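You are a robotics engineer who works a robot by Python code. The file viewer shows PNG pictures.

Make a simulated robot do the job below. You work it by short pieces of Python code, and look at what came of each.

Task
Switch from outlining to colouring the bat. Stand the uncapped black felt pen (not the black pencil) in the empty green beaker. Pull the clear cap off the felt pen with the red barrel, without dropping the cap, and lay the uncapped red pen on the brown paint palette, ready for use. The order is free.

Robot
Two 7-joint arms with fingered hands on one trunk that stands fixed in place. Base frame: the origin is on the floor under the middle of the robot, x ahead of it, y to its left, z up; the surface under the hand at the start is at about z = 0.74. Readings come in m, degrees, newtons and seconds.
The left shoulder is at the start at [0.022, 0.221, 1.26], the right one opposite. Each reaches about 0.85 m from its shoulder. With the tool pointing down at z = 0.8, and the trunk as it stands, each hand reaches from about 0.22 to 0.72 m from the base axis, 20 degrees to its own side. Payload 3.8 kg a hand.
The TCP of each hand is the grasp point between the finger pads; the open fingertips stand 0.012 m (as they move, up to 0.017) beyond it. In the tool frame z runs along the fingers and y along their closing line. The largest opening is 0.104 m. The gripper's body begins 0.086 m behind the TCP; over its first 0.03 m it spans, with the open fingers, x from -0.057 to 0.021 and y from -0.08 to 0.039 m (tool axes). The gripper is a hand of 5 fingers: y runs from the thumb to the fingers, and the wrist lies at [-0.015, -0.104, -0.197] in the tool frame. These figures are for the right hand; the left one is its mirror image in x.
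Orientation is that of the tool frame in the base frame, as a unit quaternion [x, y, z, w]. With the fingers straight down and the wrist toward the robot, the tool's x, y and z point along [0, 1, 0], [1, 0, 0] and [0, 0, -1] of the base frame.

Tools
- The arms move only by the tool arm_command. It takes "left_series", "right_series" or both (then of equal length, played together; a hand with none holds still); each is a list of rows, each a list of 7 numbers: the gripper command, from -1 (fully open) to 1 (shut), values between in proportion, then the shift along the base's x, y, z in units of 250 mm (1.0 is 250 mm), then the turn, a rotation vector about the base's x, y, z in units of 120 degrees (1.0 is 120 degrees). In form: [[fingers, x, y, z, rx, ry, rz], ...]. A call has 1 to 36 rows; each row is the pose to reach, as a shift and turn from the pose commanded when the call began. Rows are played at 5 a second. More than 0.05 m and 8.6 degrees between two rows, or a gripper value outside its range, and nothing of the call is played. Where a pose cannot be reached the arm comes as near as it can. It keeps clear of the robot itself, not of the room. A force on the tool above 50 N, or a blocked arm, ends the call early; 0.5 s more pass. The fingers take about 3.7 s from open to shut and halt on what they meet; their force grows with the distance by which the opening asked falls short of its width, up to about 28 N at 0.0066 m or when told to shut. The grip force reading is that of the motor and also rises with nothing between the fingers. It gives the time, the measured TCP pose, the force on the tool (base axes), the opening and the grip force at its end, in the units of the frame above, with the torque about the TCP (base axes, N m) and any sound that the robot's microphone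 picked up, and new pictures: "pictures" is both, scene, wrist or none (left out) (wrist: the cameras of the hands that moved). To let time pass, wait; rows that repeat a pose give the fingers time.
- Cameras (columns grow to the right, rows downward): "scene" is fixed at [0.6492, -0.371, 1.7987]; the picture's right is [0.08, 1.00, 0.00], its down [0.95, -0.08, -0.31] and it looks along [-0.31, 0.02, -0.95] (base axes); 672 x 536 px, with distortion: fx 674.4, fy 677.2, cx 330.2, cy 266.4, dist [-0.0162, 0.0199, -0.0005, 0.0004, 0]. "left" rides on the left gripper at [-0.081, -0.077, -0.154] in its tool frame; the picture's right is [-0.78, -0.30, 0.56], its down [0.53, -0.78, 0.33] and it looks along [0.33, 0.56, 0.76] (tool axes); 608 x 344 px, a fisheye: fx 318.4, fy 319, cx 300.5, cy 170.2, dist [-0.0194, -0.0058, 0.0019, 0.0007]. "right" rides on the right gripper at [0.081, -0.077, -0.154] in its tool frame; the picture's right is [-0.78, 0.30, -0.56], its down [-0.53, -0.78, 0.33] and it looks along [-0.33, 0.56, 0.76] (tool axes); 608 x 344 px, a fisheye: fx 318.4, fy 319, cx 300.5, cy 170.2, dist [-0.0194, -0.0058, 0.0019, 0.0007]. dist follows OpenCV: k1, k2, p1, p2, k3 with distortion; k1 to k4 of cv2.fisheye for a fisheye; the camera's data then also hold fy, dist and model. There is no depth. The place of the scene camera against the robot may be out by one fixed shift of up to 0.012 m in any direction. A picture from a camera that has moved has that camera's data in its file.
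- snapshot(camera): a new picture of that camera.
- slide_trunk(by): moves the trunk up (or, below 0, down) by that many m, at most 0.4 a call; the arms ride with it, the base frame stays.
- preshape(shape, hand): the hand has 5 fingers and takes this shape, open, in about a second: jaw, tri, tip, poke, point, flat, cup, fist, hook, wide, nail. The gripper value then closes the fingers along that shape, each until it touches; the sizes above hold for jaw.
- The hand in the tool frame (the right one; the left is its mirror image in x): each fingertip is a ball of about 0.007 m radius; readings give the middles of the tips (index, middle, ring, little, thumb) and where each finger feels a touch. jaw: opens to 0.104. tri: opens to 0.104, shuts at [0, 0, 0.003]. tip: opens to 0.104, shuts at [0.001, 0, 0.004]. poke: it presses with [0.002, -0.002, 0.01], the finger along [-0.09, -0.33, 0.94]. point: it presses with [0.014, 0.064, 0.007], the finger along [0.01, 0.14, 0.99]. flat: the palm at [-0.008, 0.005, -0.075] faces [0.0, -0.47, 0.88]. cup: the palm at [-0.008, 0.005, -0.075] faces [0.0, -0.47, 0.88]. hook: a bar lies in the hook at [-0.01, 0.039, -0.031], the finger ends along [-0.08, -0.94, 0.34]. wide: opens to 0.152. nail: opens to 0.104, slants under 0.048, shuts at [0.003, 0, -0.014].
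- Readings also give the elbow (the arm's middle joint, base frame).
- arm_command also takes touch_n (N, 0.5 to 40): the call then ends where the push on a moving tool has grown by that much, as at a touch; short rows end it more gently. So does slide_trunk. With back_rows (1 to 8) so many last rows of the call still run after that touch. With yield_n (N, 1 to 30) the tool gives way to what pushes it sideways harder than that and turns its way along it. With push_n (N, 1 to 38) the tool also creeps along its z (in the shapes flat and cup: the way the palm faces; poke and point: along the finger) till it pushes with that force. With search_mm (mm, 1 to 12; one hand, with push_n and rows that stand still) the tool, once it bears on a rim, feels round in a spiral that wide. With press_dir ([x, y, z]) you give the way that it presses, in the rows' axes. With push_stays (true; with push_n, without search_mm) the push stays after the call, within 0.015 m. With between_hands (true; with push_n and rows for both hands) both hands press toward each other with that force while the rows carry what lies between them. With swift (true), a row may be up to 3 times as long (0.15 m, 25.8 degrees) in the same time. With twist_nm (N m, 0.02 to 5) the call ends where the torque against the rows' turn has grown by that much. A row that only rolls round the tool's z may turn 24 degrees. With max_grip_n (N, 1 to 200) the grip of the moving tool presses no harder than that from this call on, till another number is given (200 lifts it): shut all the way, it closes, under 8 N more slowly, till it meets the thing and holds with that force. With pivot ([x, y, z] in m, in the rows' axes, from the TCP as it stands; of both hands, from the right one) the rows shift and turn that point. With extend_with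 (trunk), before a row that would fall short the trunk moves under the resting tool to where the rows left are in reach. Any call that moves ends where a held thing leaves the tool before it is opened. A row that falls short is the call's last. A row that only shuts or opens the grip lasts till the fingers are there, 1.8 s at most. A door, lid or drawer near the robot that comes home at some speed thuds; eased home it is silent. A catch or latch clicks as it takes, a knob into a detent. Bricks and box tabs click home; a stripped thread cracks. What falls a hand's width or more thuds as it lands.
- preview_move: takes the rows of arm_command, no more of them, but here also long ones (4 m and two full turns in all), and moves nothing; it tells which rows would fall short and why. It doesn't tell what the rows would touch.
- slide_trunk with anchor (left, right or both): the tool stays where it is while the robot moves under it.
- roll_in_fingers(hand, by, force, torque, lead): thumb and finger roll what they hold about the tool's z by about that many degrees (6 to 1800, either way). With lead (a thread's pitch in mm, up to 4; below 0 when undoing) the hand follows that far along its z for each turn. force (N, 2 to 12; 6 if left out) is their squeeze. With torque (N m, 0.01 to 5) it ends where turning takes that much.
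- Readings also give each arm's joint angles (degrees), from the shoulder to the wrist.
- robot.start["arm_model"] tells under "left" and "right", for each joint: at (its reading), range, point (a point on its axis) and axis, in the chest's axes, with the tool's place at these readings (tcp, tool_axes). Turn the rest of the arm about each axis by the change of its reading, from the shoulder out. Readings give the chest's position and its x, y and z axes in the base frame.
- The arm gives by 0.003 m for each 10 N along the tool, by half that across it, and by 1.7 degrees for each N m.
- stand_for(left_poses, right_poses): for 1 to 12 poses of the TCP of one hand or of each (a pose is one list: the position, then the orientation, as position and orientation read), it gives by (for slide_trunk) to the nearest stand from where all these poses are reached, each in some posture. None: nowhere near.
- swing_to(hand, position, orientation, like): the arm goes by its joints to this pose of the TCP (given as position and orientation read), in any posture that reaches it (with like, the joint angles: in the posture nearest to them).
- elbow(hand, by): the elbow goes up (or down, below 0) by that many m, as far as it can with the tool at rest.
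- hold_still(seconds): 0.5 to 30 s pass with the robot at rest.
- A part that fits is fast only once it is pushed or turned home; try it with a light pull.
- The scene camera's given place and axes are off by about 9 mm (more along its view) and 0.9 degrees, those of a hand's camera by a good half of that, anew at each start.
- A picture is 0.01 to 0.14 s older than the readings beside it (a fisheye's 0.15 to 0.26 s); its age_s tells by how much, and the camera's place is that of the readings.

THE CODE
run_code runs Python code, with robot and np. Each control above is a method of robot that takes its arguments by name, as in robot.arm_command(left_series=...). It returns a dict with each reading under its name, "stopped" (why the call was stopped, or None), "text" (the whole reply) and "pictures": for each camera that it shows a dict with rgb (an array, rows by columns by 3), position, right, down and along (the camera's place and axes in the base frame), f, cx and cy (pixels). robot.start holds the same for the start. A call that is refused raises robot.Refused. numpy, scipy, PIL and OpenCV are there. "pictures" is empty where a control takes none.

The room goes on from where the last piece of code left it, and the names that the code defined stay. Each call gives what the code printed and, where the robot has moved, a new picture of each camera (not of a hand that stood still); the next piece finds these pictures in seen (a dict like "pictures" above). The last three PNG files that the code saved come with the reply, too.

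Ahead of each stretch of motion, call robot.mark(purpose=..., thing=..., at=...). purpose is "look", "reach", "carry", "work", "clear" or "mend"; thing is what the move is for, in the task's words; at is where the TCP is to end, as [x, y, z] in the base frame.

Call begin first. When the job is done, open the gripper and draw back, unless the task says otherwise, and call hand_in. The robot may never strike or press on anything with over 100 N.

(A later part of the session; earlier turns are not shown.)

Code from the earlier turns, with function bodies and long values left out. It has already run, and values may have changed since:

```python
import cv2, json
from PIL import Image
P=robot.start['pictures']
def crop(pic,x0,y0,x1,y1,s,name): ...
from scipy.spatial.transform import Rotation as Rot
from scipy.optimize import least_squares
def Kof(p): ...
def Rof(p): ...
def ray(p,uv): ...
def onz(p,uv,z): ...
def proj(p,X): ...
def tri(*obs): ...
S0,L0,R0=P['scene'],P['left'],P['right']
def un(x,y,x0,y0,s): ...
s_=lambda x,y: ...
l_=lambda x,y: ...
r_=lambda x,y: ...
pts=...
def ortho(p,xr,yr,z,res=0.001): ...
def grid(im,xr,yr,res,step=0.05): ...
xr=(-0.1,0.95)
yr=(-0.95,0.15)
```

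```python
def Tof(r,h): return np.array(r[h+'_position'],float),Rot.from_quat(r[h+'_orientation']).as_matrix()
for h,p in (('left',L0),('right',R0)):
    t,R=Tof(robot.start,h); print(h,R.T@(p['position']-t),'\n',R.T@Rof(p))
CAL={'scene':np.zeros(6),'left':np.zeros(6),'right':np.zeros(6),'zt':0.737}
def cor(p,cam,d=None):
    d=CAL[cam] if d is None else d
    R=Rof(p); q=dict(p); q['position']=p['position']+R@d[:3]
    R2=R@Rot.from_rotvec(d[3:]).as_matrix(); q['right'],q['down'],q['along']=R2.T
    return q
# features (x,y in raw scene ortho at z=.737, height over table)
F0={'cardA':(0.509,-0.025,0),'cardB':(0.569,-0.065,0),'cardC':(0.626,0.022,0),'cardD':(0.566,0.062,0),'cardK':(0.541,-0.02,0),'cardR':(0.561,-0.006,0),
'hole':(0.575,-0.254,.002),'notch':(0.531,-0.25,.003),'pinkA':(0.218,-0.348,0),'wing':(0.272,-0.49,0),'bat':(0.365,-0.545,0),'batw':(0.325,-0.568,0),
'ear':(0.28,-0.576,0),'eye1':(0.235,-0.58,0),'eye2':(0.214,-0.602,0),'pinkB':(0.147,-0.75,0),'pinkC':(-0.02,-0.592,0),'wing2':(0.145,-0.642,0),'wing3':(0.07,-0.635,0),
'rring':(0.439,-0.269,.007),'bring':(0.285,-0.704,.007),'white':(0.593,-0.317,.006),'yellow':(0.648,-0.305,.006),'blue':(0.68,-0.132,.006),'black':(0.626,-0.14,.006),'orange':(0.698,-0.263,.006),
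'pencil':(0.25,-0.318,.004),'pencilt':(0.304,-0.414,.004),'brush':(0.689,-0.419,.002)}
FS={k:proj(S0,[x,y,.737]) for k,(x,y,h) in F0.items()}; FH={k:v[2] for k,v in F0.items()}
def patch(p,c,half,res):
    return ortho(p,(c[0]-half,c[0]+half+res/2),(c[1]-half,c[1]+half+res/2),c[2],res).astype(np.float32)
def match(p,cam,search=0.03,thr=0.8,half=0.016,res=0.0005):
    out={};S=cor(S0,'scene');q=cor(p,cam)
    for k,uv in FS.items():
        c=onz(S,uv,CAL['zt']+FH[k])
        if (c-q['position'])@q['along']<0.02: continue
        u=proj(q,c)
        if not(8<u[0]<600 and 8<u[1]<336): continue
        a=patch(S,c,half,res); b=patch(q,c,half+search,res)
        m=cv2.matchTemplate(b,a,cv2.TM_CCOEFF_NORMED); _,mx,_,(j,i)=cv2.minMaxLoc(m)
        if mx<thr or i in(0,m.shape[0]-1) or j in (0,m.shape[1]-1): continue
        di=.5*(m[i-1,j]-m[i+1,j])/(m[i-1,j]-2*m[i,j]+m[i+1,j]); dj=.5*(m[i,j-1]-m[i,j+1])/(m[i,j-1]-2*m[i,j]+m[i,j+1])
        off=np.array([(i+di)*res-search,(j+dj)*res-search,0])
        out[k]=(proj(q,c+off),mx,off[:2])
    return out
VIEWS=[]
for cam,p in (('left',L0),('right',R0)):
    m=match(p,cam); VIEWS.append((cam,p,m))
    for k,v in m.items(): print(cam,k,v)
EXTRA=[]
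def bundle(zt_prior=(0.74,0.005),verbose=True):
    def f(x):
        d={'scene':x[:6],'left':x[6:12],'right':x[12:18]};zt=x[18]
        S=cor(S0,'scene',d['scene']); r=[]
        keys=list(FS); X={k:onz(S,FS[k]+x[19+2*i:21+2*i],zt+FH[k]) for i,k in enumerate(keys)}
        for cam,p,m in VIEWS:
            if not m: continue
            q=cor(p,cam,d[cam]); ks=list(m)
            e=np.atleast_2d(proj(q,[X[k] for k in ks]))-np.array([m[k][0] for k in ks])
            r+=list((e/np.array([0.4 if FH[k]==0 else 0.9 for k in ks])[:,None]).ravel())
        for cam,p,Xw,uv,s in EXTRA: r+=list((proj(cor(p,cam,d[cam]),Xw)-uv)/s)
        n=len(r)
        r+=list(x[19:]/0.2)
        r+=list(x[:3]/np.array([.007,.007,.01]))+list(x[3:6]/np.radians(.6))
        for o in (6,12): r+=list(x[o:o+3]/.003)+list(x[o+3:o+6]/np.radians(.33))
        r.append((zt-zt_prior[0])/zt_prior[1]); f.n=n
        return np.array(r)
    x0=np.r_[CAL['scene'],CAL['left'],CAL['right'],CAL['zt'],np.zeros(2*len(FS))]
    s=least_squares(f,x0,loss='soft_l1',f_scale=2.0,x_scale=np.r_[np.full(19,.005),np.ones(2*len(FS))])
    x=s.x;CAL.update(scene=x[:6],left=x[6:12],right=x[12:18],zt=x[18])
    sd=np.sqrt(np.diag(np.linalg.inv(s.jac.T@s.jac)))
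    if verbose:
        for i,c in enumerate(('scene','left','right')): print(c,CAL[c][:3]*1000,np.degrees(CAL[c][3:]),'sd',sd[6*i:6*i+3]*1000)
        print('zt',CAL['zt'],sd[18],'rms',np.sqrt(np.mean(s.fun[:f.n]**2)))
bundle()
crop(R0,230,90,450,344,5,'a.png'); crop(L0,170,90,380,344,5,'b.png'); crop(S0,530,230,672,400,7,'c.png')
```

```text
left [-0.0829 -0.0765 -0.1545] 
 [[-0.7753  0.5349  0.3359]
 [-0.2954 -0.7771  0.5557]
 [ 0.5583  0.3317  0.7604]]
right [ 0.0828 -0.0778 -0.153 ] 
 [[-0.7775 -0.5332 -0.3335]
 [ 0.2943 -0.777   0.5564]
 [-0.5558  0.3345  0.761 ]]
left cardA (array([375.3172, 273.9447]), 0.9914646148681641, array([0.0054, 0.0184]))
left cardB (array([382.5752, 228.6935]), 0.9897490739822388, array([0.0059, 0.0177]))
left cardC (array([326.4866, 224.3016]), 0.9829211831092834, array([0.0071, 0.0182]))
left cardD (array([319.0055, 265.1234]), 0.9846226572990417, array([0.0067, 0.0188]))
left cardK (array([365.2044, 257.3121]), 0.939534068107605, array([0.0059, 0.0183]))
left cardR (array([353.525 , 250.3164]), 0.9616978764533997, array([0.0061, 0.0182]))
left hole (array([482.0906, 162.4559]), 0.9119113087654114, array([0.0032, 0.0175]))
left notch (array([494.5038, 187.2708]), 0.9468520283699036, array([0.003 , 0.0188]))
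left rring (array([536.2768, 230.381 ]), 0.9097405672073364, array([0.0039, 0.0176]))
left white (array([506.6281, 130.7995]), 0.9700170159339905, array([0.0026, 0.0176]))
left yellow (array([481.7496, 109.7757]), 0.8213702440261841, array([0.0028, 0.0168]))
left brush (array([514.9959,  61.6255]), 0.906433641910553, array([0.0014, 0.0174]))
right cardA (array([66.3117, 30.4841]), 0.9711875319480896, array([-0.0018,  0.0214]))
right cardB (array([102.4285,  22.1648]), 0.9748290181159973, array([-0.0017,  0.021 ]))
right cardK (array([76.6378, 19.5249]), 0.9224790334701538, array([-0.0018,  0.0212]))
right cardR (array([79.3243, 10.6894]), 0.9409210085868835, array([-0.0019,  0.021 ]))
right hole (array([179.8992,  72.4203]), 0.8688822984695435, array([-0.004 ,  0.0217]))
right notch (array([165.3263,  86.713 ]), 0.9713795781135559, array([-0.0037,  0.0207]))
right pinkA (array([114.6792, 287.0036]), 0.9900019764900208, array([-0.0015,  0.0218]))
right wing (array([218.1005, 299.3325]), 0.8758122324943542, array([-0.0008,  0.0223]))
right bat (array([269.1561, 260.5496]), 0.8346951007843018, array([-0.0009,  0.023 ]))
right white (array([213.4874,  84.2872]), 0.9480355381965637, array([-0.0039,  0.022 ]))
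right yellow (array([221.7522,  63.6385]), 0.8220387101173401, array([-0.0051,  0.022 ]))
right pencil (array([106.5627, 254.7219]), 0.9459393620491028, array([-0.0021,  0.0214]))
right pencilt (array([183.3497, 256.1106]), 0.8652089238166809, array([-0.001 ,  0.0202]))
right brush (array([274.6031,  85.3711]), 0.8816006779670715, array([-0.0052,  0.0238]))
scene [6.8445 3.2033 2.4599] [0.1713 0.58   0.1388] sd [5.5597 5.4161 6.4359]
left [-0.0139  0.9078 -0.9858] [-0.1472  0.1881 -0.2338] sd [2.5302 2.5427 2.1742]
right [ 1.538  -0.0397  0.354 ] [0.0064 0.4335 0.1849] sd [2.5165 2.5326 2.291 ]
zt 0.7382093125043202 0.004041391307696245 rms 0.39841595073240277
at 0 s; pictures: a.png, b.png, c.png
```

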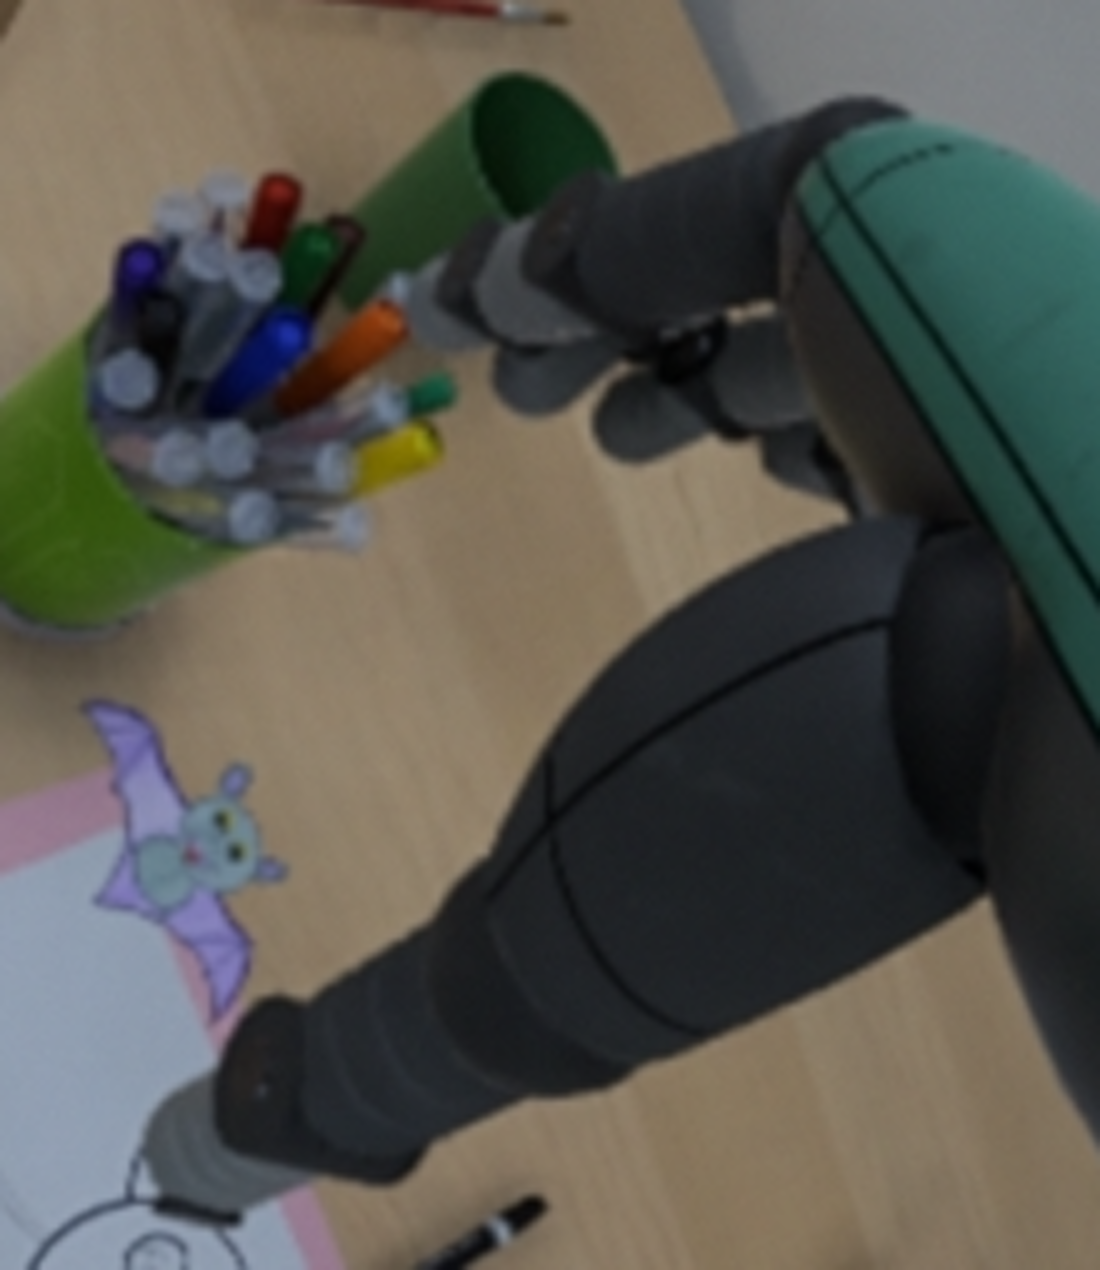

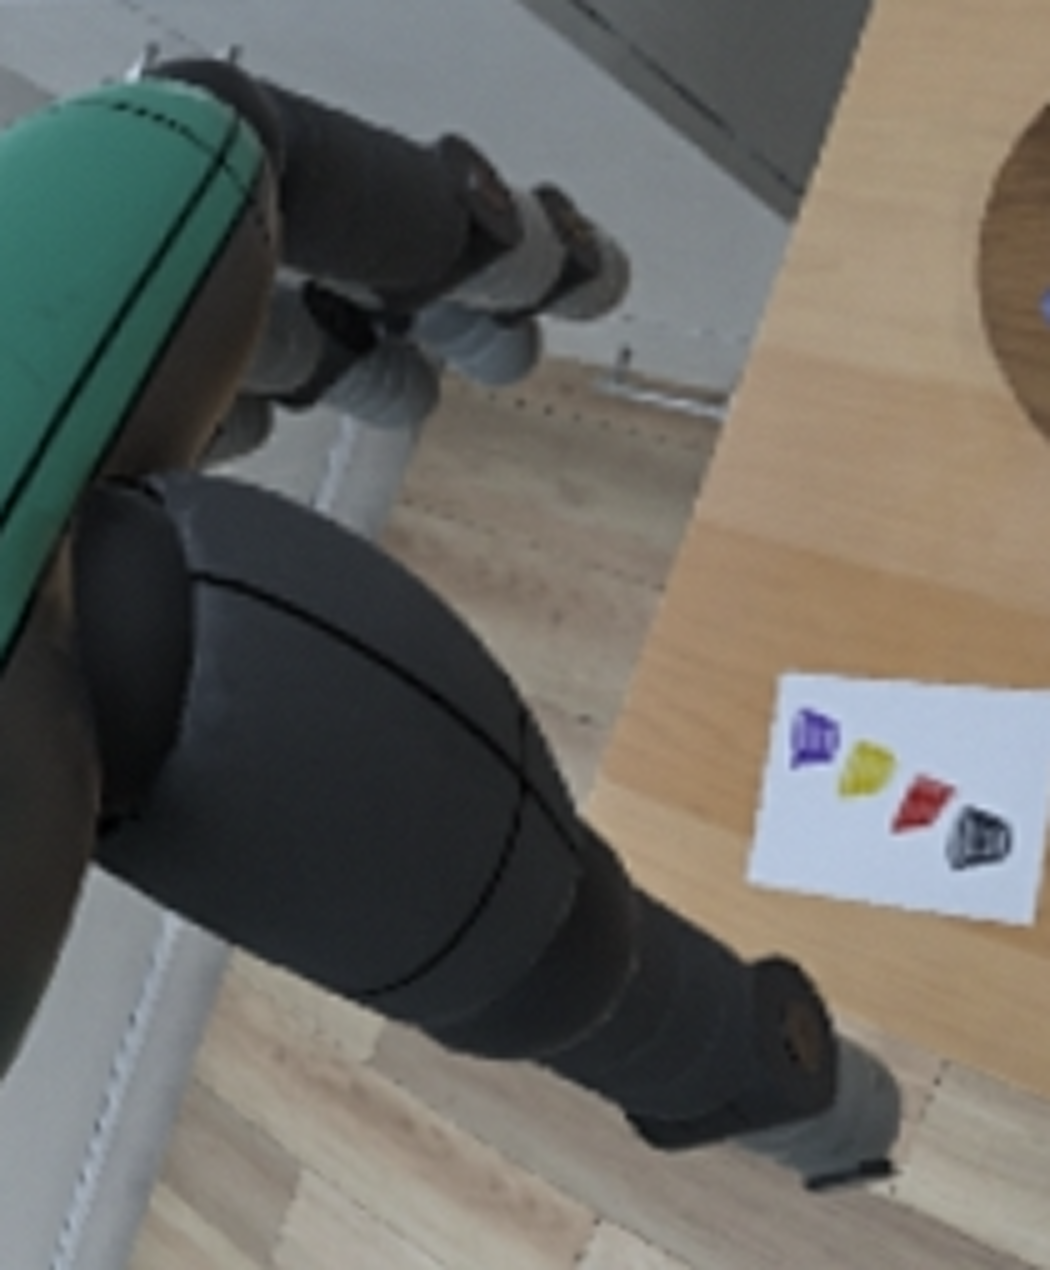

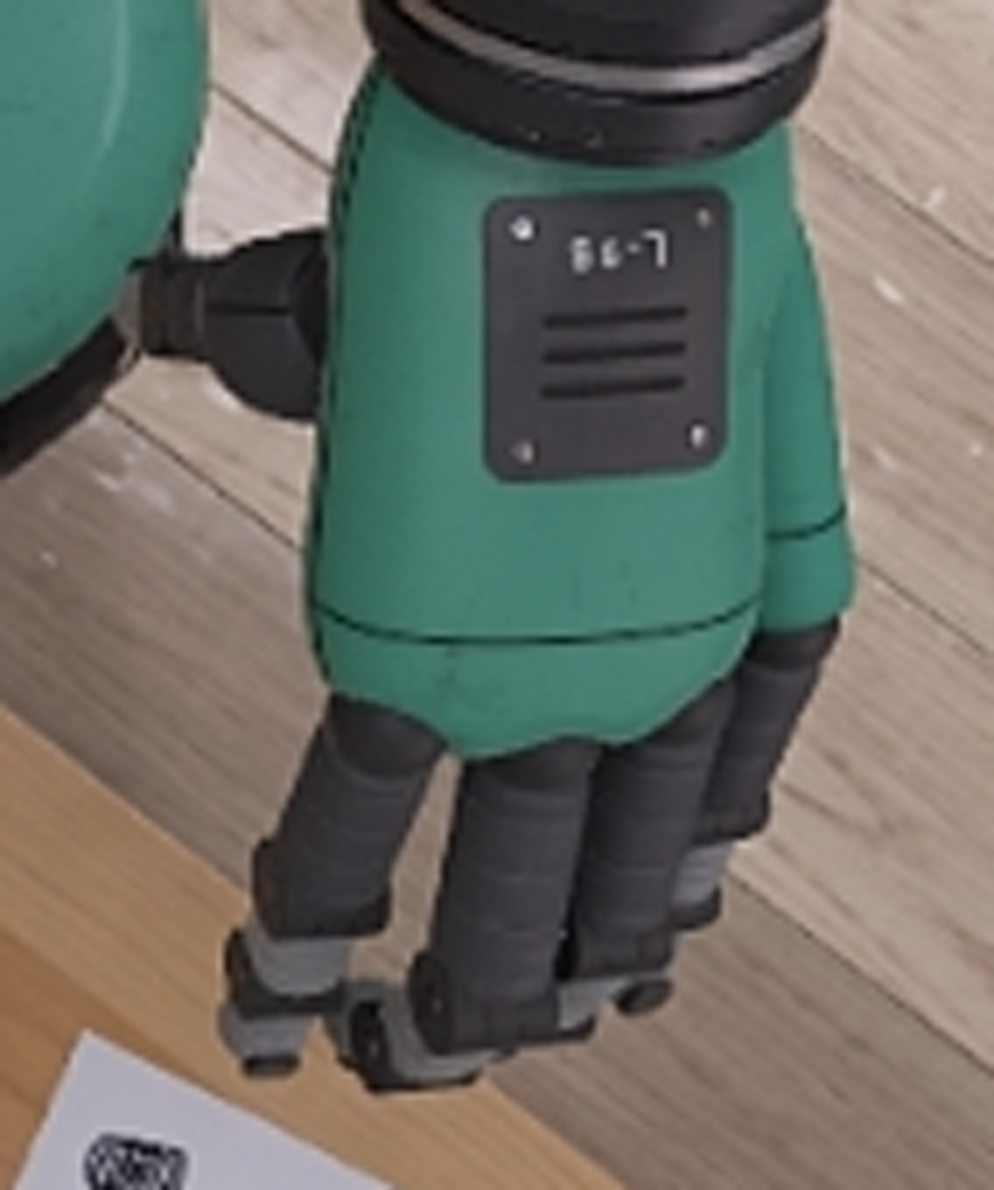

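```python
def objs():
    global S,BT,BE,RE,RC,RJ,zt
    S=cor(S0,'scene');zt=CAL['zt']
    BT=onz(S,un(830,241,80,200,10),zt+.0055);BE=onz(S,un(234,841,80,200,10),zt+.0055);BJ=onz(S,un(626,443,80,200,10),zt+.0055)
    RE=onz(S,un(828,140,310,320,10),zt+.0055);RC=onz(S,un(230,857,310,320,10),zt+.0055);RJ=onz(S,un(463,580,310,320,10),zt+.0055)
    print('black tip',BT,'end',BE,np.linalg.norm(BT-BE),np.linalg.norm(BJ-BE),np.degrees(np.arctan2(*(BE-BT)[1::-1])))
    print('red end',RE,'cap',RC,np.linalg.norm(RE-RC),np.linalg.norm(RE-RJ),np.degrees(np.arctan2(*(RC-RE)[1::-1])))
objs()
def over(p,cam,box,s,name,balls=(),lines=()):
    q=cor(p,cam);x0,y0,x1,y1=box
    im=cv2.resize(p['rgb'][y0:y1,x0:x1],None,fx=s,fy=s,interpolation=cv2.INTER_CUBIC)
    im=(255*(im/255.)**0.7).astype(np.uint8)
    f=lambda X:(((np.atleast_2d(proj(q,X))-[x0,y0])+.5)*s-.5).round().astype(np.int32)
    for c,r in balls:
        d=c-q['position'];d/=np.linalg.norm(d);u=np.cross(d,[.3,.5,.8]);u/=np.linalg.norm(u);v=np.cross(d,u)
        a=np.linspace(0,2*np.pi,40)[:,None]
        cv2.polylines(im,[f(c+r*(np.cos(a)*u+np.sin(a)*v))],True,(255,255,0),1)
    for L in lines: cv2.polylines(im,[f(L)],False,(0,255,255),1)
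    Image.fromarray(im).save(name)
def tips(r,h):
    t,R=Tof(r,h); return t+np.array(r[h+'_fingertips'])@R.T
def circ(c,r):
    a=np.linspace(0,2*np.pi,60); return np.array(c)+r*np.stack([np.cos(a),np.sin(a),0*a],1)
# beaker rim
rimS=[un(x,y,160,420,10) for x,y in [(520,205),(238,500),(500,783),(783,490),(320,290),(710,290),(700,695),(310,700)]]
rimL=[l_(*a) for a in [(1125,20),(1066,60),(1175,158),(1100,125),(1190,42)]]
rimR=[un(x,y,230,90,5) for x,y in [(520,72),(470,130),(495,195),(600,130)]]
def fitrim(obs,x0):
    def f(x): return [np.linalg.norm(onz(cor(p,c),uv,x[2])[:2]-x[:2])-x[3] for c,p,l in obs for uv in l]
    s=least_squares(f,x0); print(s.x,np.abs(s.fun).max()); return s.x
RIMOBS=[('scene',S0,rimS),('left',L0,rimL),('right',R0,rimR)]
BK=fitrim(RIMOBS,[.61,-.51,.84,.036])
print('holder blue pen top',tri((S,s_(528,661)),(cor(R0,'right'),r_(990,625))),'yellow',tri((S,s_(460,666)),(cor(R0,'right'),r_(1100,715))),'red',tri((S,s_(552,733)),(cor(R0,'right'),r_(984,512))))
over(R0,'right',(230,90,450,344),5,'a.png',[(c,.007) for c in tips(robot.start,'right')],[circ(BK[:3],BK[3])])
over(L0,'left',(170,90,380,344),5,'b.png',[(c,.007) for c in tips(robot.start,'left')])
AM=robot.start['arm_model']
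def fk(h,q,chest):
    m=AM[h];R=np.eye(3);t=np.zeros(3);pts=[]
    for i in range(7):
        p=np.array(m['point'][i]);a=np.array(m['axis'][i]);a/=np.linalg.norm(a)
        pts.append(R@p+t)
        Ri=Rot.from_rotvec(a*np.radians(q[i]-m['at'][i])).as_matrix()
        t=t+R@(p-Ri@p);R=R@Ri
    cp,cR=chest
    return cp+cR@(R@np.array(m['tcp'])+t),cR@R@np.array(m['tool_axes']).T,cp+np.array(pts)@cR.T
def chest_of(r): return np.array(r['chest position']),np.array(r['chest axes']).T
for h in('left','right'): print(fk(h,robot.start[h+'_joint angles'],chest_of(robot.start)))
```

```text
black tip [ 0.2051 -0.5992  0.7437] end [ 0.3022 -0.6966  0.7437] 0.13755367838012572 0.08997430188795283 -45.08067921752716
red end [ 0.4231 -0.2362  0.7437] cap [ 0.5271 -0.3408  0.7437] 0.14747575657333217 0.09147403999864062 -45.17981997766916
[ 0.609  -0.5155  0.8409  0.0369] 0.0020209117385503114
holder blue pen top (array([ 0.4381, -0.4281,  0.8989]), array([0.0006, 0.0006])) yellow (array([ 0.4368, -0.4749,  0.8949]), array([0.0005, 0.0005])) red (array([ 0.4856, -0.4159,  0.8847]), array([0.0004, 0.0004]))
(array([ 0.4915, -0.0775,  1.0568]), array([[-0.0008,  1.    ,  0.0008],
       [ 1.    ,  0.0008,  0.0003],
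       [ 0.0003,  0.0008, -1.    ]]), array([[ 0.0226,  0.1515,  1.2586],
       [ 0.0226,  0.2205,  1.2586],
       [ 0.0972,  0.2275,  1.2131],
       [ 0.2807,  0.2183,  1.119 ],
       [ 0.3324,  0.1283,  1.1526],
       [ 0.3869, -0.0626,  1.254 ],
       [ 0.42  , -0.0626,  1.2101]]))
(array([ 0.2932, -0.402 ,  1.0366]), array([[-0.0003,  1.    ,  0.0014],
       [ 1.    ,  0.0003,  0.0011],
       [ 0.0011,  0.0014, -1.    ]]), array([[ 0.0227, -0.1526,  1.2587],
       [ 0.0227, -0.2217,  1.2587],
       [-0.0043, -0.2751,  1.3226],
       [-0.0464, -0.4191,  1.4645],
       [ 0.0365, -0.4364,  1.3957],
       [ 0.1885, -0.4172,  1.2336],
       [ 0.2216, -0.4172,  1.1897]]))
at 0 s; pictures: a.png, b.png
```

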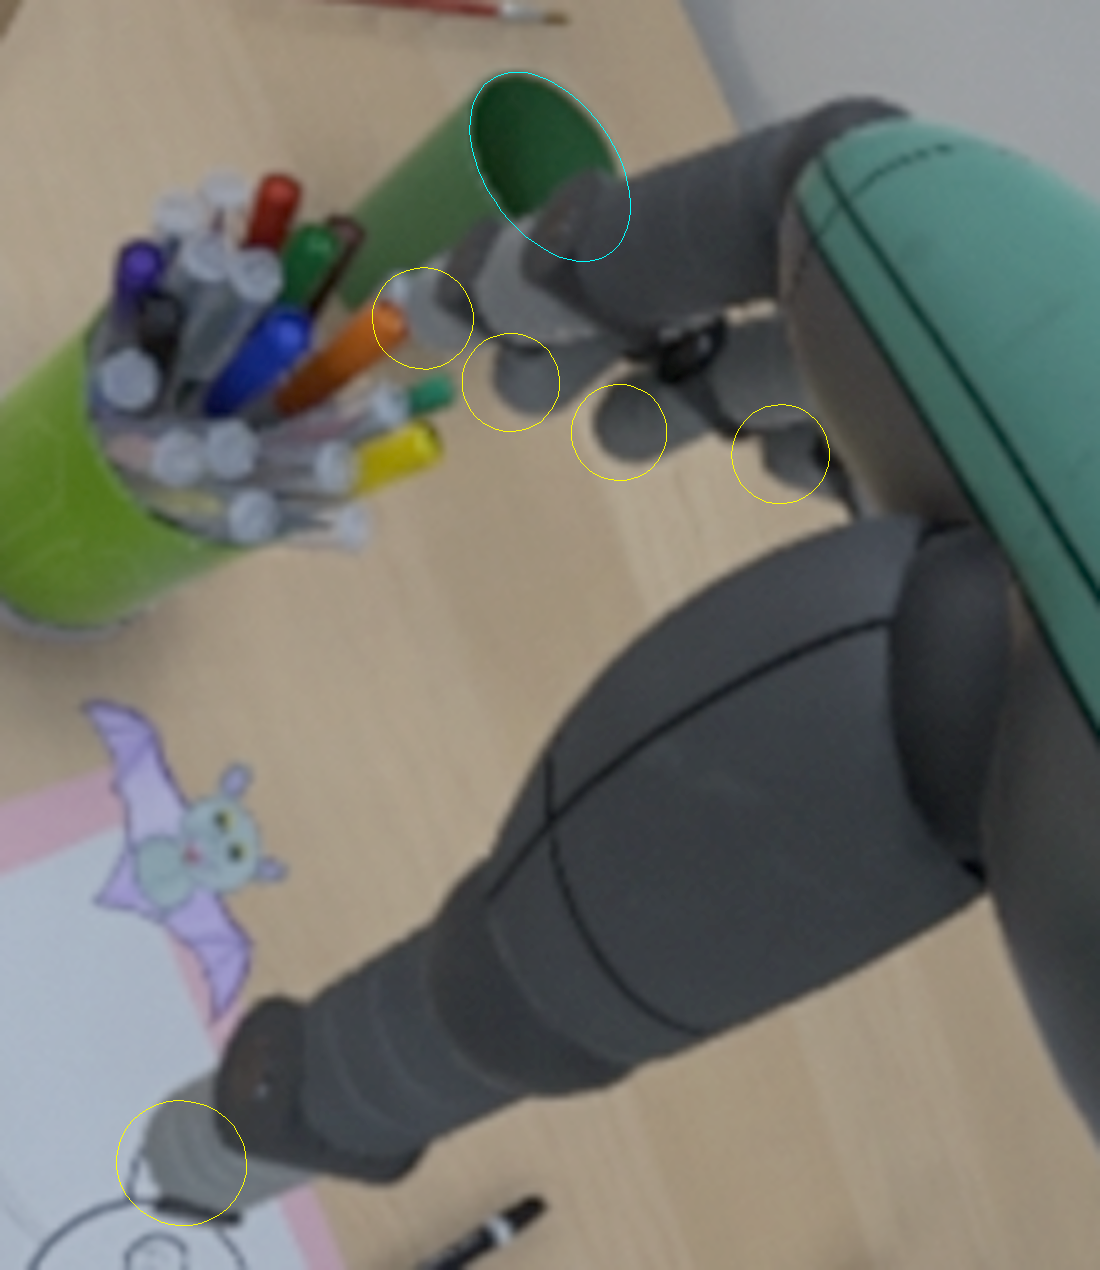

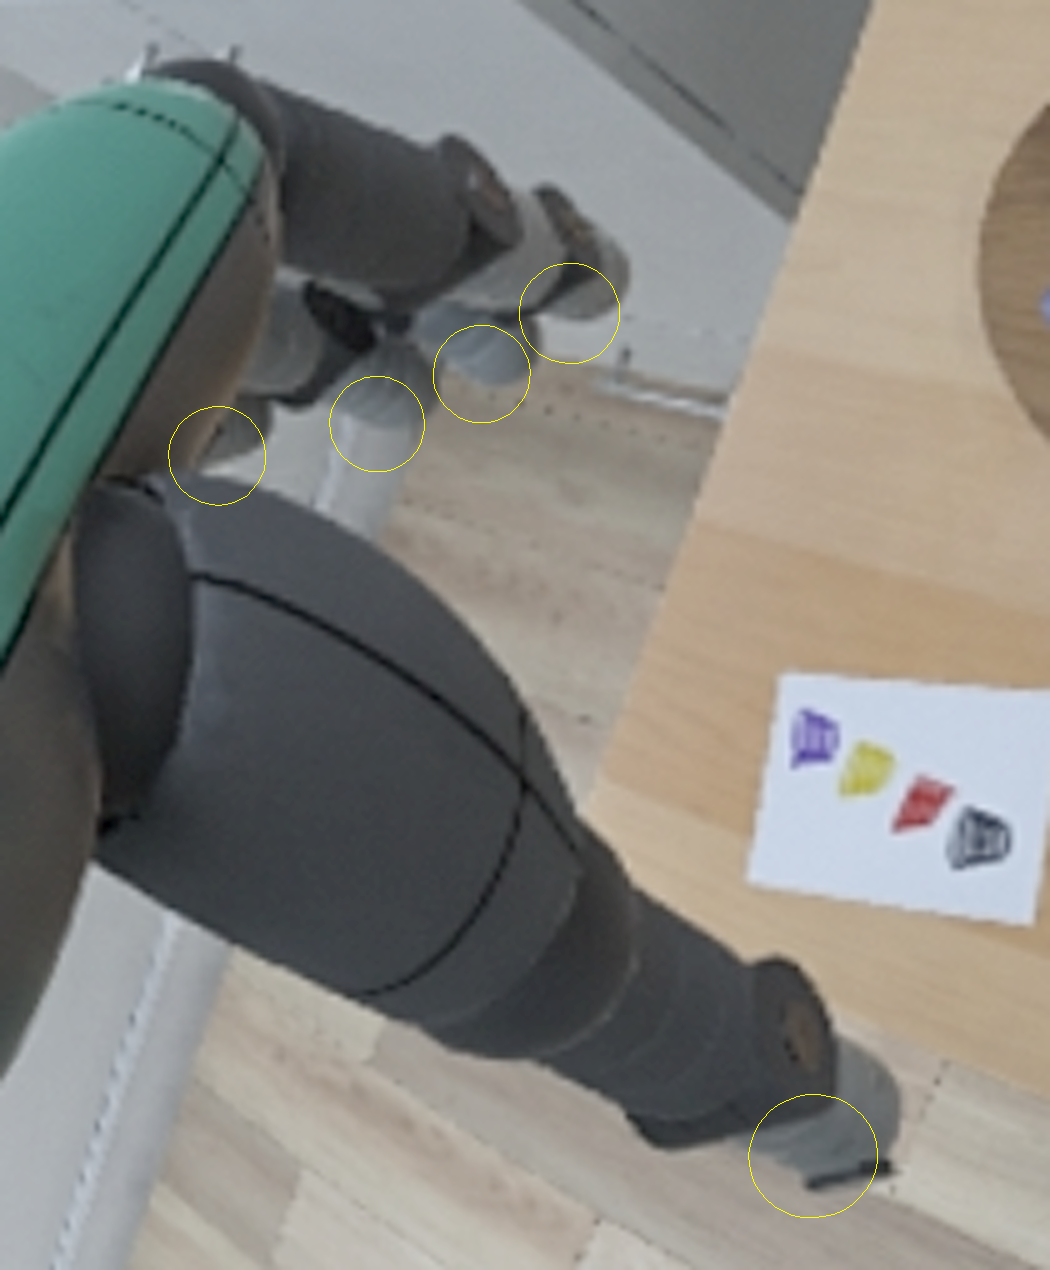

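```python
EXTRA.clear()
for X,uv in zip(tips(robot.start,'right'),[(452,305),(540,368),(640,420),(808,447),(203,1152)]): EXTRA.append(('right',R0,X,np.array(un(*uv,230,90,5)),1.5))
for X,uv in zip(tips(robot.start,'left'),[(582,273),(494,340),(392,384),(226,415),(842,1120)]): EXTRA.append(('left',L0,X,np.array(un(*uv,170,90,5)),1.5))
bundle();objs();BK=fitrim(RIMOBS,BK)
RD=np.array([[0,1,0],[1,0,0],[0,0,-1.]]).T
def ori(yaw,tilt=0,roll=0):
    # roll: about the horizontal tool x (positive: fingers point forward); tilt: about tool y (positive: +x side down)
    return Rot.from_euler('z',yaw,degrees=True).as_matrix()@RD@Rot.from_euler('x',-roll,degrees=True).as_matrix()@Rot.from_euler('y',-tilt,degrees=True).as_matrix()
def pose(p,R): return [float(v) for v in p]+[float(v) for v in Rot.from_matrix(R).as_quat()]
print(ori(0,30),ori(0,0,60))
RP={'black0':([.235,-.63,.748],ori(45)),'black25':([.235,-.63,.748],ori(45,25)),
'ins-30':([.6,-.52,.85],ori(-30,-65)),'ins-45':([.6,-.52,.85],ori(-45,-65)),'ins0':([.6,-.52,.85],ori(0,-65)),'ins-30h':([.6,-.52,.86],ori(-30,-90)),
'red':([.465,-.278,.748],ori(-135)),'meet':([.42,-.15,.88],ori(-45)),'pal':([.63,-.2,.752],ori(-60)),'pal0':([.63,-.2,.752],ori(-90))}
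LP={'meet':([.47,-.10,.88],ori(-45,0,60)),'meet2':([.47,-.10,.88],ori(-45,0,45)),'capdown':([.47,-.12,.748],ori(-45))}
for k,v in RP.items(): print(k,robot.stand_for(right_poses=[pose(*v)])['text'])
for k,v in LP.items(): print(k,robot.stand_for(left_poses=[pose(*v)])['text'])
```

```text
scene [7.4044 1.89   2.7076] [ 0.186   0.6747 -0.0509] sd [5.326  5.2447 4.5704]
left [-2.6156  5.6557  0.4182] [-0.2688  0.3095 -0.3436] sd [1.0403 1.1645 1.2695]
right [-0.9556  1.6617  0.4324] [0.05   0.1574 0.0709] sd [0.8365 0.9863 1.2664]
zt 0.7339622260077339 0.0036069232582802767 rms 0.4388947446162385
black tip [ 0.2027 -0.5978  0.7395] end [ 0.3006 -0.6952  0.7395] 0.13805662728477985 0.09029590111314259 -44.88124970319815
red end [ 0.4204 -0.2328  0.7395] cap [ 0.5252 -0.3376  0.7395] 0.14817289416222887 0.09191561574326522 -45.02228861815701
[ 0.6078 -0.5133  0.8368  0.0371] 0.003296418075874351
[[ 0.     1.     0.   ]
 [ 0.866  0.    -0.5  ]
 [-0.5    0.    -0.866]] [[ 0.     0.5    0.866]
 [ 1.     0.     0.   ]
 [ 0.     0.866 -0.5  ]]
black0 by: -0.3
black25 by: -0.1
ins-30 by: -0.3
ins-45 by: -0.2
ins0 by: None
ins-30h by: -0.3
red by: -0.2
meet by: 0.0
pal by: -0.2
pal0 by: -0.3
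meet by: 0.0
meet2 by: 0.0
capdown by: -0.1
at 0 s; pictures: scene
```

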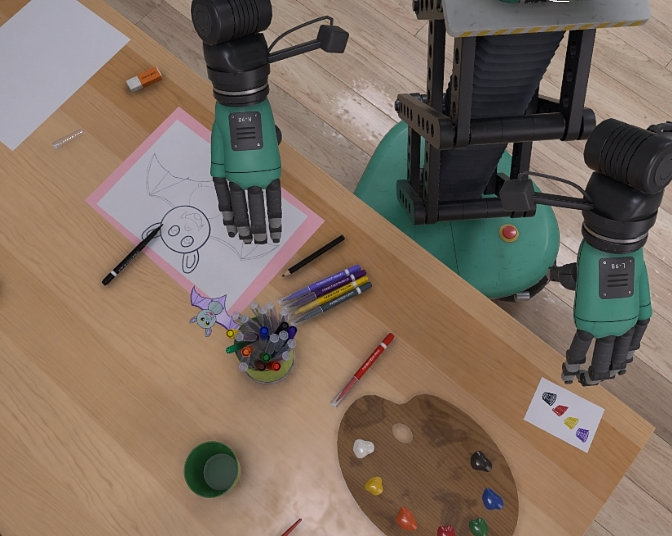

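```python
def ik(h,p,R,q0,chest,w=0.002):
    lo,hi=np.array(AM[h]['range']).T
    def f(q):
        t,Rr,pts=fk(h,q,chest)
        return np.r_[(t-p)*100,Rot.from_matrix(Rr@R.T).as_rotvec()*20,w*(q-q0),0.05*((q-(lo+hi)/2)/((hi-lo)/2))**7]
    s=least_squares(f,np.clip(q0,lo+1,hi-1),bounds=(lo,hi)); return s.x,np.linalg.norm(s.fun[:6])/100
cp,cR=chest_of(robot.start)
def track(h,seq,q,chest):
    t,R,_=fk(h,q,chest)
    for k,(p2,R2) in seq:
        rv=Rot.from_matrix(R2@R.T).as_rotvec();e=0
        for s in np.linspace(0,1,11)[1:]:
            q,er=ik(h,t+s*(np.array(p2)-t),Rot.from_rotvec(rv*s).as_matrix()@R,q,chest);e=max(e,er)
        t,R=np.array(p2),R2; pts=fk(h,q,chest)[2]
        print(k,q.round(0),'err %.4f'%e,'elbow',pts[3].round(2),'wrist',pts[5].round(2),'ang',np.degrees(np.linalg.norm(rv)).round())
    return q
for dz in(-.22,):
    ch=(cp+[0,0,dz],cR)
    track('right',[('hover',([.235,-.63,.8],ori(45,25))),('b',RP['black25']),('up',([.3,-.65,.95],ori(35,10))),('above',([.6,-.52,.98],ori(-45,-65))),('ins',RP['ins-45']),('up',([.58,-.5,.97],ori(-55,-55))),('hov',([.465,-.278,.85],ori(-135))),('red',RP['red']),('meet',RP['meet']),('pal',RP['pal'])],np.array(robot.start['right_joint angles']),ch)
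    track('left',[('pre',([.48,.04,.9],ori(-45,0,60))),('meet',LP['meet']),('capdown',LP['capdown'])],np.array(robot.start['left_joint angles']),ch)
```

```text
hover [  91.  131.  -98.  100.  128.  -55. -101.] err 0.0000 elbow [-0.15 -0.46  1.04] wrist [ 0.11 -0.65  0.99] ang 51.0
b [  96.  130. -108.   97.  127.  -50. -105.] err 0.0000 elbow [-0.14 -0.46  1.02] wrist [ 0.11 -0.65  0.93] ang 0.0
up [ 86. 110. -68.  79. 119. -82. -68.] err 0.0000 elbow [-0.05 -0.5   1.06] wrist [ 0.2  -0.69  1.15] ang 18.0
above [ 82.  86. -77.  80. 116. -25.  46.] err 0.0000 elbow [ 0.07 -0.51  1.04] wrist [ 0.4  -0.58  1.05] ang 105.0
ins [ 52.  81. -63.  75. 153. -13.   5.] err 0.0000 elbow [ 0.08 -0.51  1.  ] wrist [ 0.4  -0.58  0.92] ang 0.0
up [ 73.  90. -66.  95.  70. -35.  90.] err 0.0000 elbow [ 0.05 -0.51  1.04] wrist [ 0.38 -0.51  1.07] ang 14.0
hov [ 119.   33. -129.   82.  112. -108.  172.] err 0.0000 elbow [ 0.26 -0.36  1.14] wrist [ 0.53 -0.19  1.05] ang 94.0
red [ 113.   27. -139.   80.  114.  -94.  172.] err 0.0000 elbow [ 0.28 -0.34  1.11] wrist [ 0.53 -0.19  0.95] ang 0.0
meet [ 131.   38. -121.  124.   81.  -90.  125.] err 0.0000 elbow [ 0.23 -0.38  1.18] wrist [ 0.34 -0.09  1.08] ang 90.0
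pal [  99.   19. -119.   63.   71.  -79.  110.] err 0.0000 elbow [ 0.31 -0.29  1.06] wrist [ 0.56 -0.12  0.95] ang 15.0
pre [ 21.  53. -37. 126.  -6.  -6.  60.] err 0.0000 elbow [0.11 0.44 0.87] wrist [0.33 0.21 0.91] ang 74.0
meet [ 28.  28. -51. 119. -16. -20.  52.] err 0.0000 elbow [0.15 0.34 0.8 ] wrist [0.32 0.07 0.89] ang 0.0
capdown [ 63.  14. -72.  93.  44. -67.  29.] err 0.0000 elbow [0.28 0.26 0.9 ] wrist [ 0.41 -0.04  0.95] ang 60.0
at 0 s; pictures: none, as the robot has not moved
```

```python
ch=(cp+[0,0,-.22],cR)
seq=[('hover',([.235,-.63,.8],ori(45,25))),('b',RP['black25']),('up',([.3,-.65,.9],ori(30,10))),('above',([.6,-.52,.98],ori(-45,-65))),('ins',RP['ins-45']),('up',([.58,-.5,.97],ori(-55,-55))),('hov',([.465,-.278,.85],ori(-135))),('red',RP['red']),('meet',RP['meet']),('pal',RP['pal'])]
track('right',seq,np.array([91,131,-98,100,-52,55,79.]),ch)
print()
track('right',seq[6:],np.array([80,50,-90,82,-60,100,10.]),ch)
CUR=robot.start
CMD={h:Tof(robot.start,h) for h in('left','right')}
GR={'left':-1.,'right':-1.}
from scipy.interpolate import CubicSpline, PchipInterpolator
from scipy.spatial.transform import RotationSpline, Slerp
def mkpath(h,wps,n=None,g=None,step=0.035,astep=7.0,ease=True,gspan=(0,1)):
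    """smooth path from the commanded pose through the waypoints [(p,R)...] -> list of (g,p,R)"""
    p0,Rr=CMD[h]; Ps=np.array([p0]+[np.array(w[0],float) for w in wps]); Rs=Rot.from_matrix([Rr]+[w[1] for w in wps])
    d=np.maximum(np.linalg.norm(np.diff(Ps,axis=0),axis=1)/step,np.degrees((Rs[1:]*Rs[:-1].inv()).magnitude())/astep)+1e-6
    u=np.r_[0,np.cumsum(d)]
    fp=PchipInterpolator(u,Ps); fr=Slerp(u,Rs)
    uu=np.linspace(0,u[-1],400); pp=fp(uu); rr=fr(uu)
    dd=np.maximum(np.linalg.norm(np.diff(pp,axis=0),axis=1)/step,np.degrees((rr[1:]*rr[:-1].inv()).magnitude())/astep)+1e-12
    sl=np.r_[0,np.cumsum(dd)]
    if n is None: n=max(2,int(np.ceil(sl[-1]*(1.15 if ease else 1))))
    s=np.linspace(0,1,n+1)[1:]
    if ease:
        a=.2; s=np.where(s<a,s*s/(2*a*(1-a)),np.where(s>1-a,1-(1-s)**2/(2*a*(1-a)),(s-a/2)/(1-a)))
    us=np.clip(np.interp(s*sl[-1],sl,uu),0,u[-1]); g=GR[h] if g is None else g
    k=np.clip((np.arange(1,n+1)/n-gspan[0])/max(gspan[1]-gspan[0],1e-6),0,1)
    return [(GR[h]+(g-GR[h])*k[i],fp(x),fr(x).as_matrix()) for i,x in enumerate(us)]
def rows(h,path):
    p0,Rr=CMD[h]
    return [[float(np.clip(g,-1,1))]+[float(v) for v in (p-p0)/.25]+[float(v) for v in np.degrees(Rot.from_matrix(R@Rr.T).as_rotvec())/120] for g,p,R in path]
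def prev(**paths):
    print(robot.preview_move(**{h+'_series':rows(h,p) for h,p in paths.items()})['text'])
pa=mkpath('right',[([.225,-.62,1.03],ori(45,25))]);print(len(pa));prev(right=pa)
```

```text
hover [ 89. 131. -98. 100. -51.  54.  79.] err 0.0000 elbow [-0.15 -0.46  1.04] wrist [ 0.11 -0.65  0.99] ang 1.0
b [  91.  129. -107.   97.  -48.   48.   72.] err 0.0000 elbow [-0.14 -0.47  1.04] wrist [ 0.11 -0.65  0.93] ang 0.0
up [ 76. 115. -73.  84. -54.  68. 112.] err 0.0000 elbow [-0.07 -0.5   1.08] wrist [ 0.2  -0.69  1.1 ] ang 21.0
above [-17. 113.  -2.  80.  16.  16. 170.] err 0.0001 elbow [ 0.09 -0.49  1.14] wrist [ 0.4  -0.58  1.05] ang 102.0
ins [-53. 105.  23.  75.  48.  16. 129.] err 0.0000 elbow [ 0.11 -0.5   1.07] wrist [ 0.4  -0.58  0.92] ang 0.0
up [ -9. 128. -16.  95.  58.  -2. 139.] err 0.0000 elbow [ 0.08 -0.46  1.2 ] wrist [ 0.38 -0.51  1.07] ang 14.0
hov [ -60.  147.   51.   82.  112. -108.  172.] err 0.0000 elbow [ 0.26 -0.36  1.14] wrist [ 0.53 -0.19  1.05] ang 94.0
red [-66. 147.  43.  85. 110. -93. 172.] err 0.0167 elbow [ 0.27 -0.36  1.11] wrist [ 0.51 -0.21  0.96] ang 0.0
meet [-52. 141.  61. 124.  80. -92. 125.] err 0.0101 elbow [ 0.23 -0.38  1.17] wrist [ 0.34 -0.09  1.08] ang 90.0
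pal [-66. 147.  48.  88.  72. -63. 120.] err 0.0633 elbow [ 0.27 -0.36  1.11] wrist [ 0.5  -0.18  0.97] ang 15.0

hov [ 118.   34. -127.   82.  -70.  109.   -8.] err 0.0000 elbow [ 0.26 -0.36  1.13] wrist [ 0.53 -0.19  1.05] ang 46.0
red [ 107.   32. -128.   80.  -75.  100.   -6.] err 0.0000 elbow [ 0.28 -0.36  1.08] wrist [ 0.53 -0.19  0.95] ang 0.0
meet [ 129.   38. -120.  124. -100.   91.  -55.] err 0.0000 elbow [ 0.23 -0.38  1.17] wrist [ 0.34 -0.09  1.08] ang 90.0
pal [  99.   19. -119.   63. -109.   79.  -70.] err 0.0000 elbow [ 0.31 -0.29  1.06] wrist [ 0.56 -0.12  0.95] ang 15.0
9
every row is in reach
right fingertips at the last pose, as now bent (base frame): [[0.261, -0.576, 1.025], [0.273, -0.587, 1.032], [0.283, -0.596, 1.042], [0.286, -0.602, 1.066], [0.182, -0.662, 1.028]]
at 0 s; pictures: scene
```

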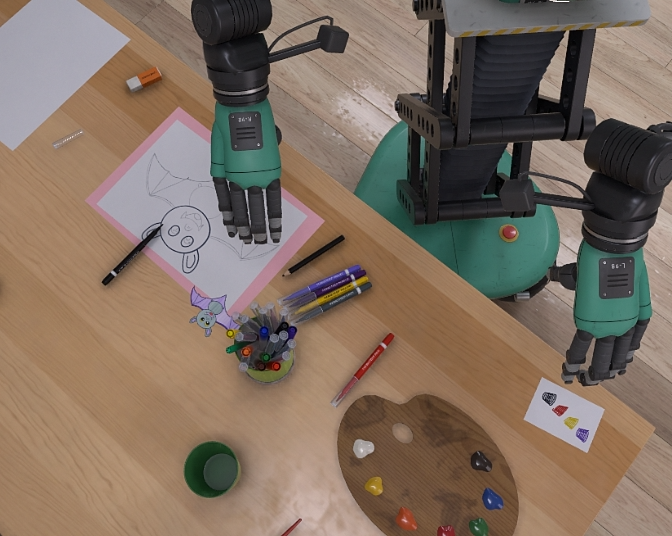

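```python
LOG=[]
def gw(w): return 1-2*w/0.104
def show(r,hs=('left','right')):
    print('t',r.get('t'),'stopped',r['stopped'])
    for k,v in r.items():
        if k in('text','pictures','stopped','t','chest axes'): continue
        if any(k.startswith(o) for o in('left','right') if o not in hs): continue
        print(' ',k,v)
def play(paths,quiet=False,**kw):
    global CUR
    r=robot.arm_command(**{h+'_series':rows(h,p) for h,p in paths.items()},**kw)
    CUR=r;LOG.append(r)
    for h,p in paths.items():
        GR[h]=p[-1][0];t,R=Tof(r,h)
        e=np.linalg.norm(t-p[-1][1]);ea=np.degrees(Rot.from_matrix(R@p[-1][2].T).magnitude())
        if r['stopped'] or 'push_n' in kw or 'yield_n' in kw or e>0.004 or ea>2: CMD[h]=(t,R);print(h,'resync',t-p[-1][1],ea)
        else: CMD[h]=(p[-1][1],p[-1][2]);print(h,'err',t-p[-1][1],round(ea,2))
    if not quiet: show(r,tuple(paths))
    return r
bdir=(BE-BT)/np.linalg.norm(BE-BT); G=BE-bdir*0.10
robot.mark(purpose='reach',thing='uncapped black felt pen',at=[float(G[0]),float(G[1]),0.745])
r=robot.preshape(shape='nail',hand='right');show(r,('right',))
r=play({'right':mkpath('right',[([G[0]-.005,G[1]+.005,1.03],ori(45,25))],n=12,g=gw(.026))})
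```

```text
t 0.9 stopped None
  right_position [0.2937, -0.4016, 1.0371]
  right_orientation [0.707, 0.707, -0.001, 0.0]
  right_contact_force [0.3, 0.0, 0.3]
  right_ft_torque [0.01, -0.03, 0.01]
  right_gripper_width 0.1031
  right_finger_force 0.0
  right_shape nail
  right_fingertips [[0.0002, 0.0588, 0.003], [-0.0096, -0.0033, -0.043], [-0.0255, -0.0081, -0.0503], [-0.0367, -0.0071, -0.0561], [0.0001, -0.0586, 0.0018]]
  right_joint angles [25.4, 142.4, -55.7, 142.5, 78.0, -7.8, 38.9]
  right_elbow [-0.0472, -0.4188, 1.4649]
  trunk travel left (down, up) [-0.332, 0.124]
  chest position [-0.0172, -0.0008, 1.2601]
right err [-0.0013 -0.0008  0.0013] 0.15
t 3.8 stopped None
  right_position [0.2234, -0.6205, 1.0313]
  right_orientation [0.374, 0.902, -0.082, 0.201]
  right_contact_force [0.7, -0.4, 0.6]
  right_ft_torque [-0.01, -0.01, 0.0]
  right_gripper_width 0.0307
  right_finger_force 10.2
  right_shape nail
  right_fingertips [[0.0021, 0.0212, -0.0146], [-0.0087, -0.0034, -0.0474], [-0.0256, -0.0066, -0.0552], [-0.0363, -0.0075, -0.0619], [0.001, -0.0222, -0.0152]]
  right_joint angles [89.4, 134.5, -96.5, 103.3, 128.4, -54.7, -100.0]
  right_elbow [-0.1616, -0.4513, 1.2635]
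  right joints allow a turn about the tool's z of [100.0, -130.0]
  trunk travel left (down, up) [-0.332, 0.124]
  chest position [-0.0173, -0.0007, 1.2601]
at 4 s; pictures: scene, right
```

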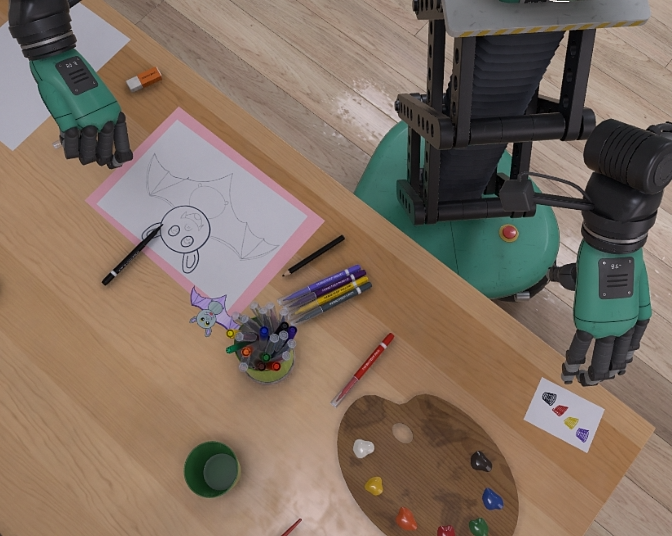

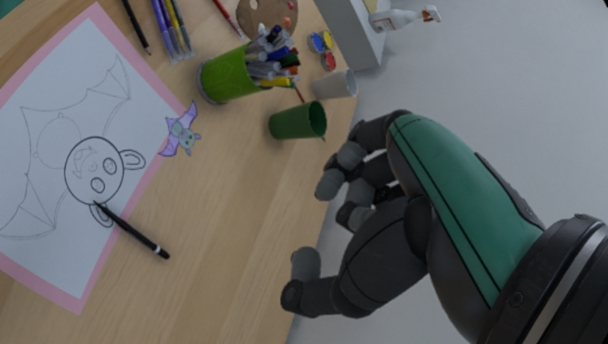

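```python
print(r['text'])
r=robot.snapshot(camera='right');print(r['text'])
R1=seen['right'];S1=seen['scene']
m=match(R1,'right',search=.012);VIEWS.append(('right',R1,m))
for k,v in m.items(): print(k,v)
bundle();objs()
over(R1,'right',(250,90,450,330),5,'a.png',[(c,.007) for c in tips(CUR,'right')],[circ(BK[:3],BK[3])])
crop(S1,20,50,160,190,7,'b.png')
```

```text
t: 3.8
left_position: [0.4907, -0.077, 1.0574]
left_orientation: [0.707, 0.707, 0.0, 0.0]
left_contact_force: [-0.1, -0.6, 0.8]
left_ft_torque: [-0.01, 0.01, 0.0]
left_gripper_width: 0.1034
left_finger_force: 0.1
left_shape: jaw
left_fingertips: [[-0.0061, 0.0578, 0.0031], [0.0108, 0.059, 0.0039], [0.028, 0.0597, -0.0001], [0.0431, 0.0562, -0.0192], [0.0001, -0.0589, 0.0023]]
left_joint angles: [60.9, 4.5, -58.8, 95.4, 21.1, -102.4, 61.3]
left_elbow: [0.2803, 0.2213, 1.1172]
right_position: [0.2234, -0.6205, 1.0313]
right_orientation: [0.374, 0.902, -0.082, 0.201]
right_contact_force: [0.7, -0.4, 0.6]
right_ft_torque: [-0.01, -0.01, 0.0]
right_gripper_width: 0.0307
right_finger_force: 10.2
right_shape: nail
right_fingertips: [[0.0021, 0.0212, -0.0146], [-0.0087, -0.0034, -0.0474], [-0.0256, -0.0066, -0.0552], [-0.0363, -0.0075, -0.0619], [0.001, -0.0222, -0.0152]]
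right_joint angles: [89.4, 134.5, -96.5, 103.3, 128.4, -54.7, -100.0]
right_elbow: [-0.1616, -0.4513, 1.2635]
right joints allow a turn about the tool's z of: [100.0, -130.0]
trunk travel left (down, up): [-0.332, 0.124]
chest position: [-0.0173, -0.0007, 1.2601]
chest axes: [[0.9991, 0.0, -0.0422], [0.0, 1.0, 0.0001], [0.0422, -0.0001, 0.9991]]
taken
wing (array([127.3699,  97.8843]), 0.8407695293426514, array([0.004 , 0.0054]))
bat (array([182.5501, 134.7078]), 0.8473368287086487, array([0.0045, 0.0047]))
batw (array([162.9991, 151.3185]), 0.9427497982978821, array([0.0044, 0.0045]))
ear (array([137.3325, 159.5935]), 0.9183976054191589, array([0.004 , 0.0043]))
eye1 (array([108.8017, 165.854 ]), 0.9266708493232727, array([0.0032, 0.0042]))
eye2 (array([ 96.9103, 185.0942]), 0.952407717704773, array([0.003 , 0.0039]))
pinkB (array([ 78.0997, 311.958 ]), 0.988732635974884, array([0.0013, 0.0014]))
wing2 (array([ 53.5485, 227.1742]), 0.8551426529884338, array([0.0017, 0.0031]))
bring (array([158.7295, 250.5241]), 0.8661051392555237, array([0.0029, 0.0005]))
pencilt (array([146.3258,  48.987 ]), 0.8593440651893616, array([0.0033, 0.0054]))
scene [17.2628  2.2468 10.4022] [0.4111 0.2691 0.1203] sd [3.9251 4.9107 2.0218]
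left [-3.4189  5.2801 -0.1992] [-0.3714  0.5633 -0.2786] sd [1.018  1.0987 1.1692]
right [-1.12    1.8062 -0.3785] [0.1436 0.1333 0.2577] sd [0.8362 0.809  1.2595]
zt 0.7426670969091482 0.0013542688179507536 rms 0.5028094528210569
black tip [ 0.2018 -0.5924  0.7482] end [ 0.2984 -0.6889  0.7482] 0.1364345812464145 0.08924287853083183 -44.96625952480837
red end [ 0.418  -0.2322  0.7482] cap [ 0.5211 -0.3355  0.7482] 0.14589913129150836 0.09049588879596179 -45.063616446547606
at 4 s; pictures: a.png, b.png
```

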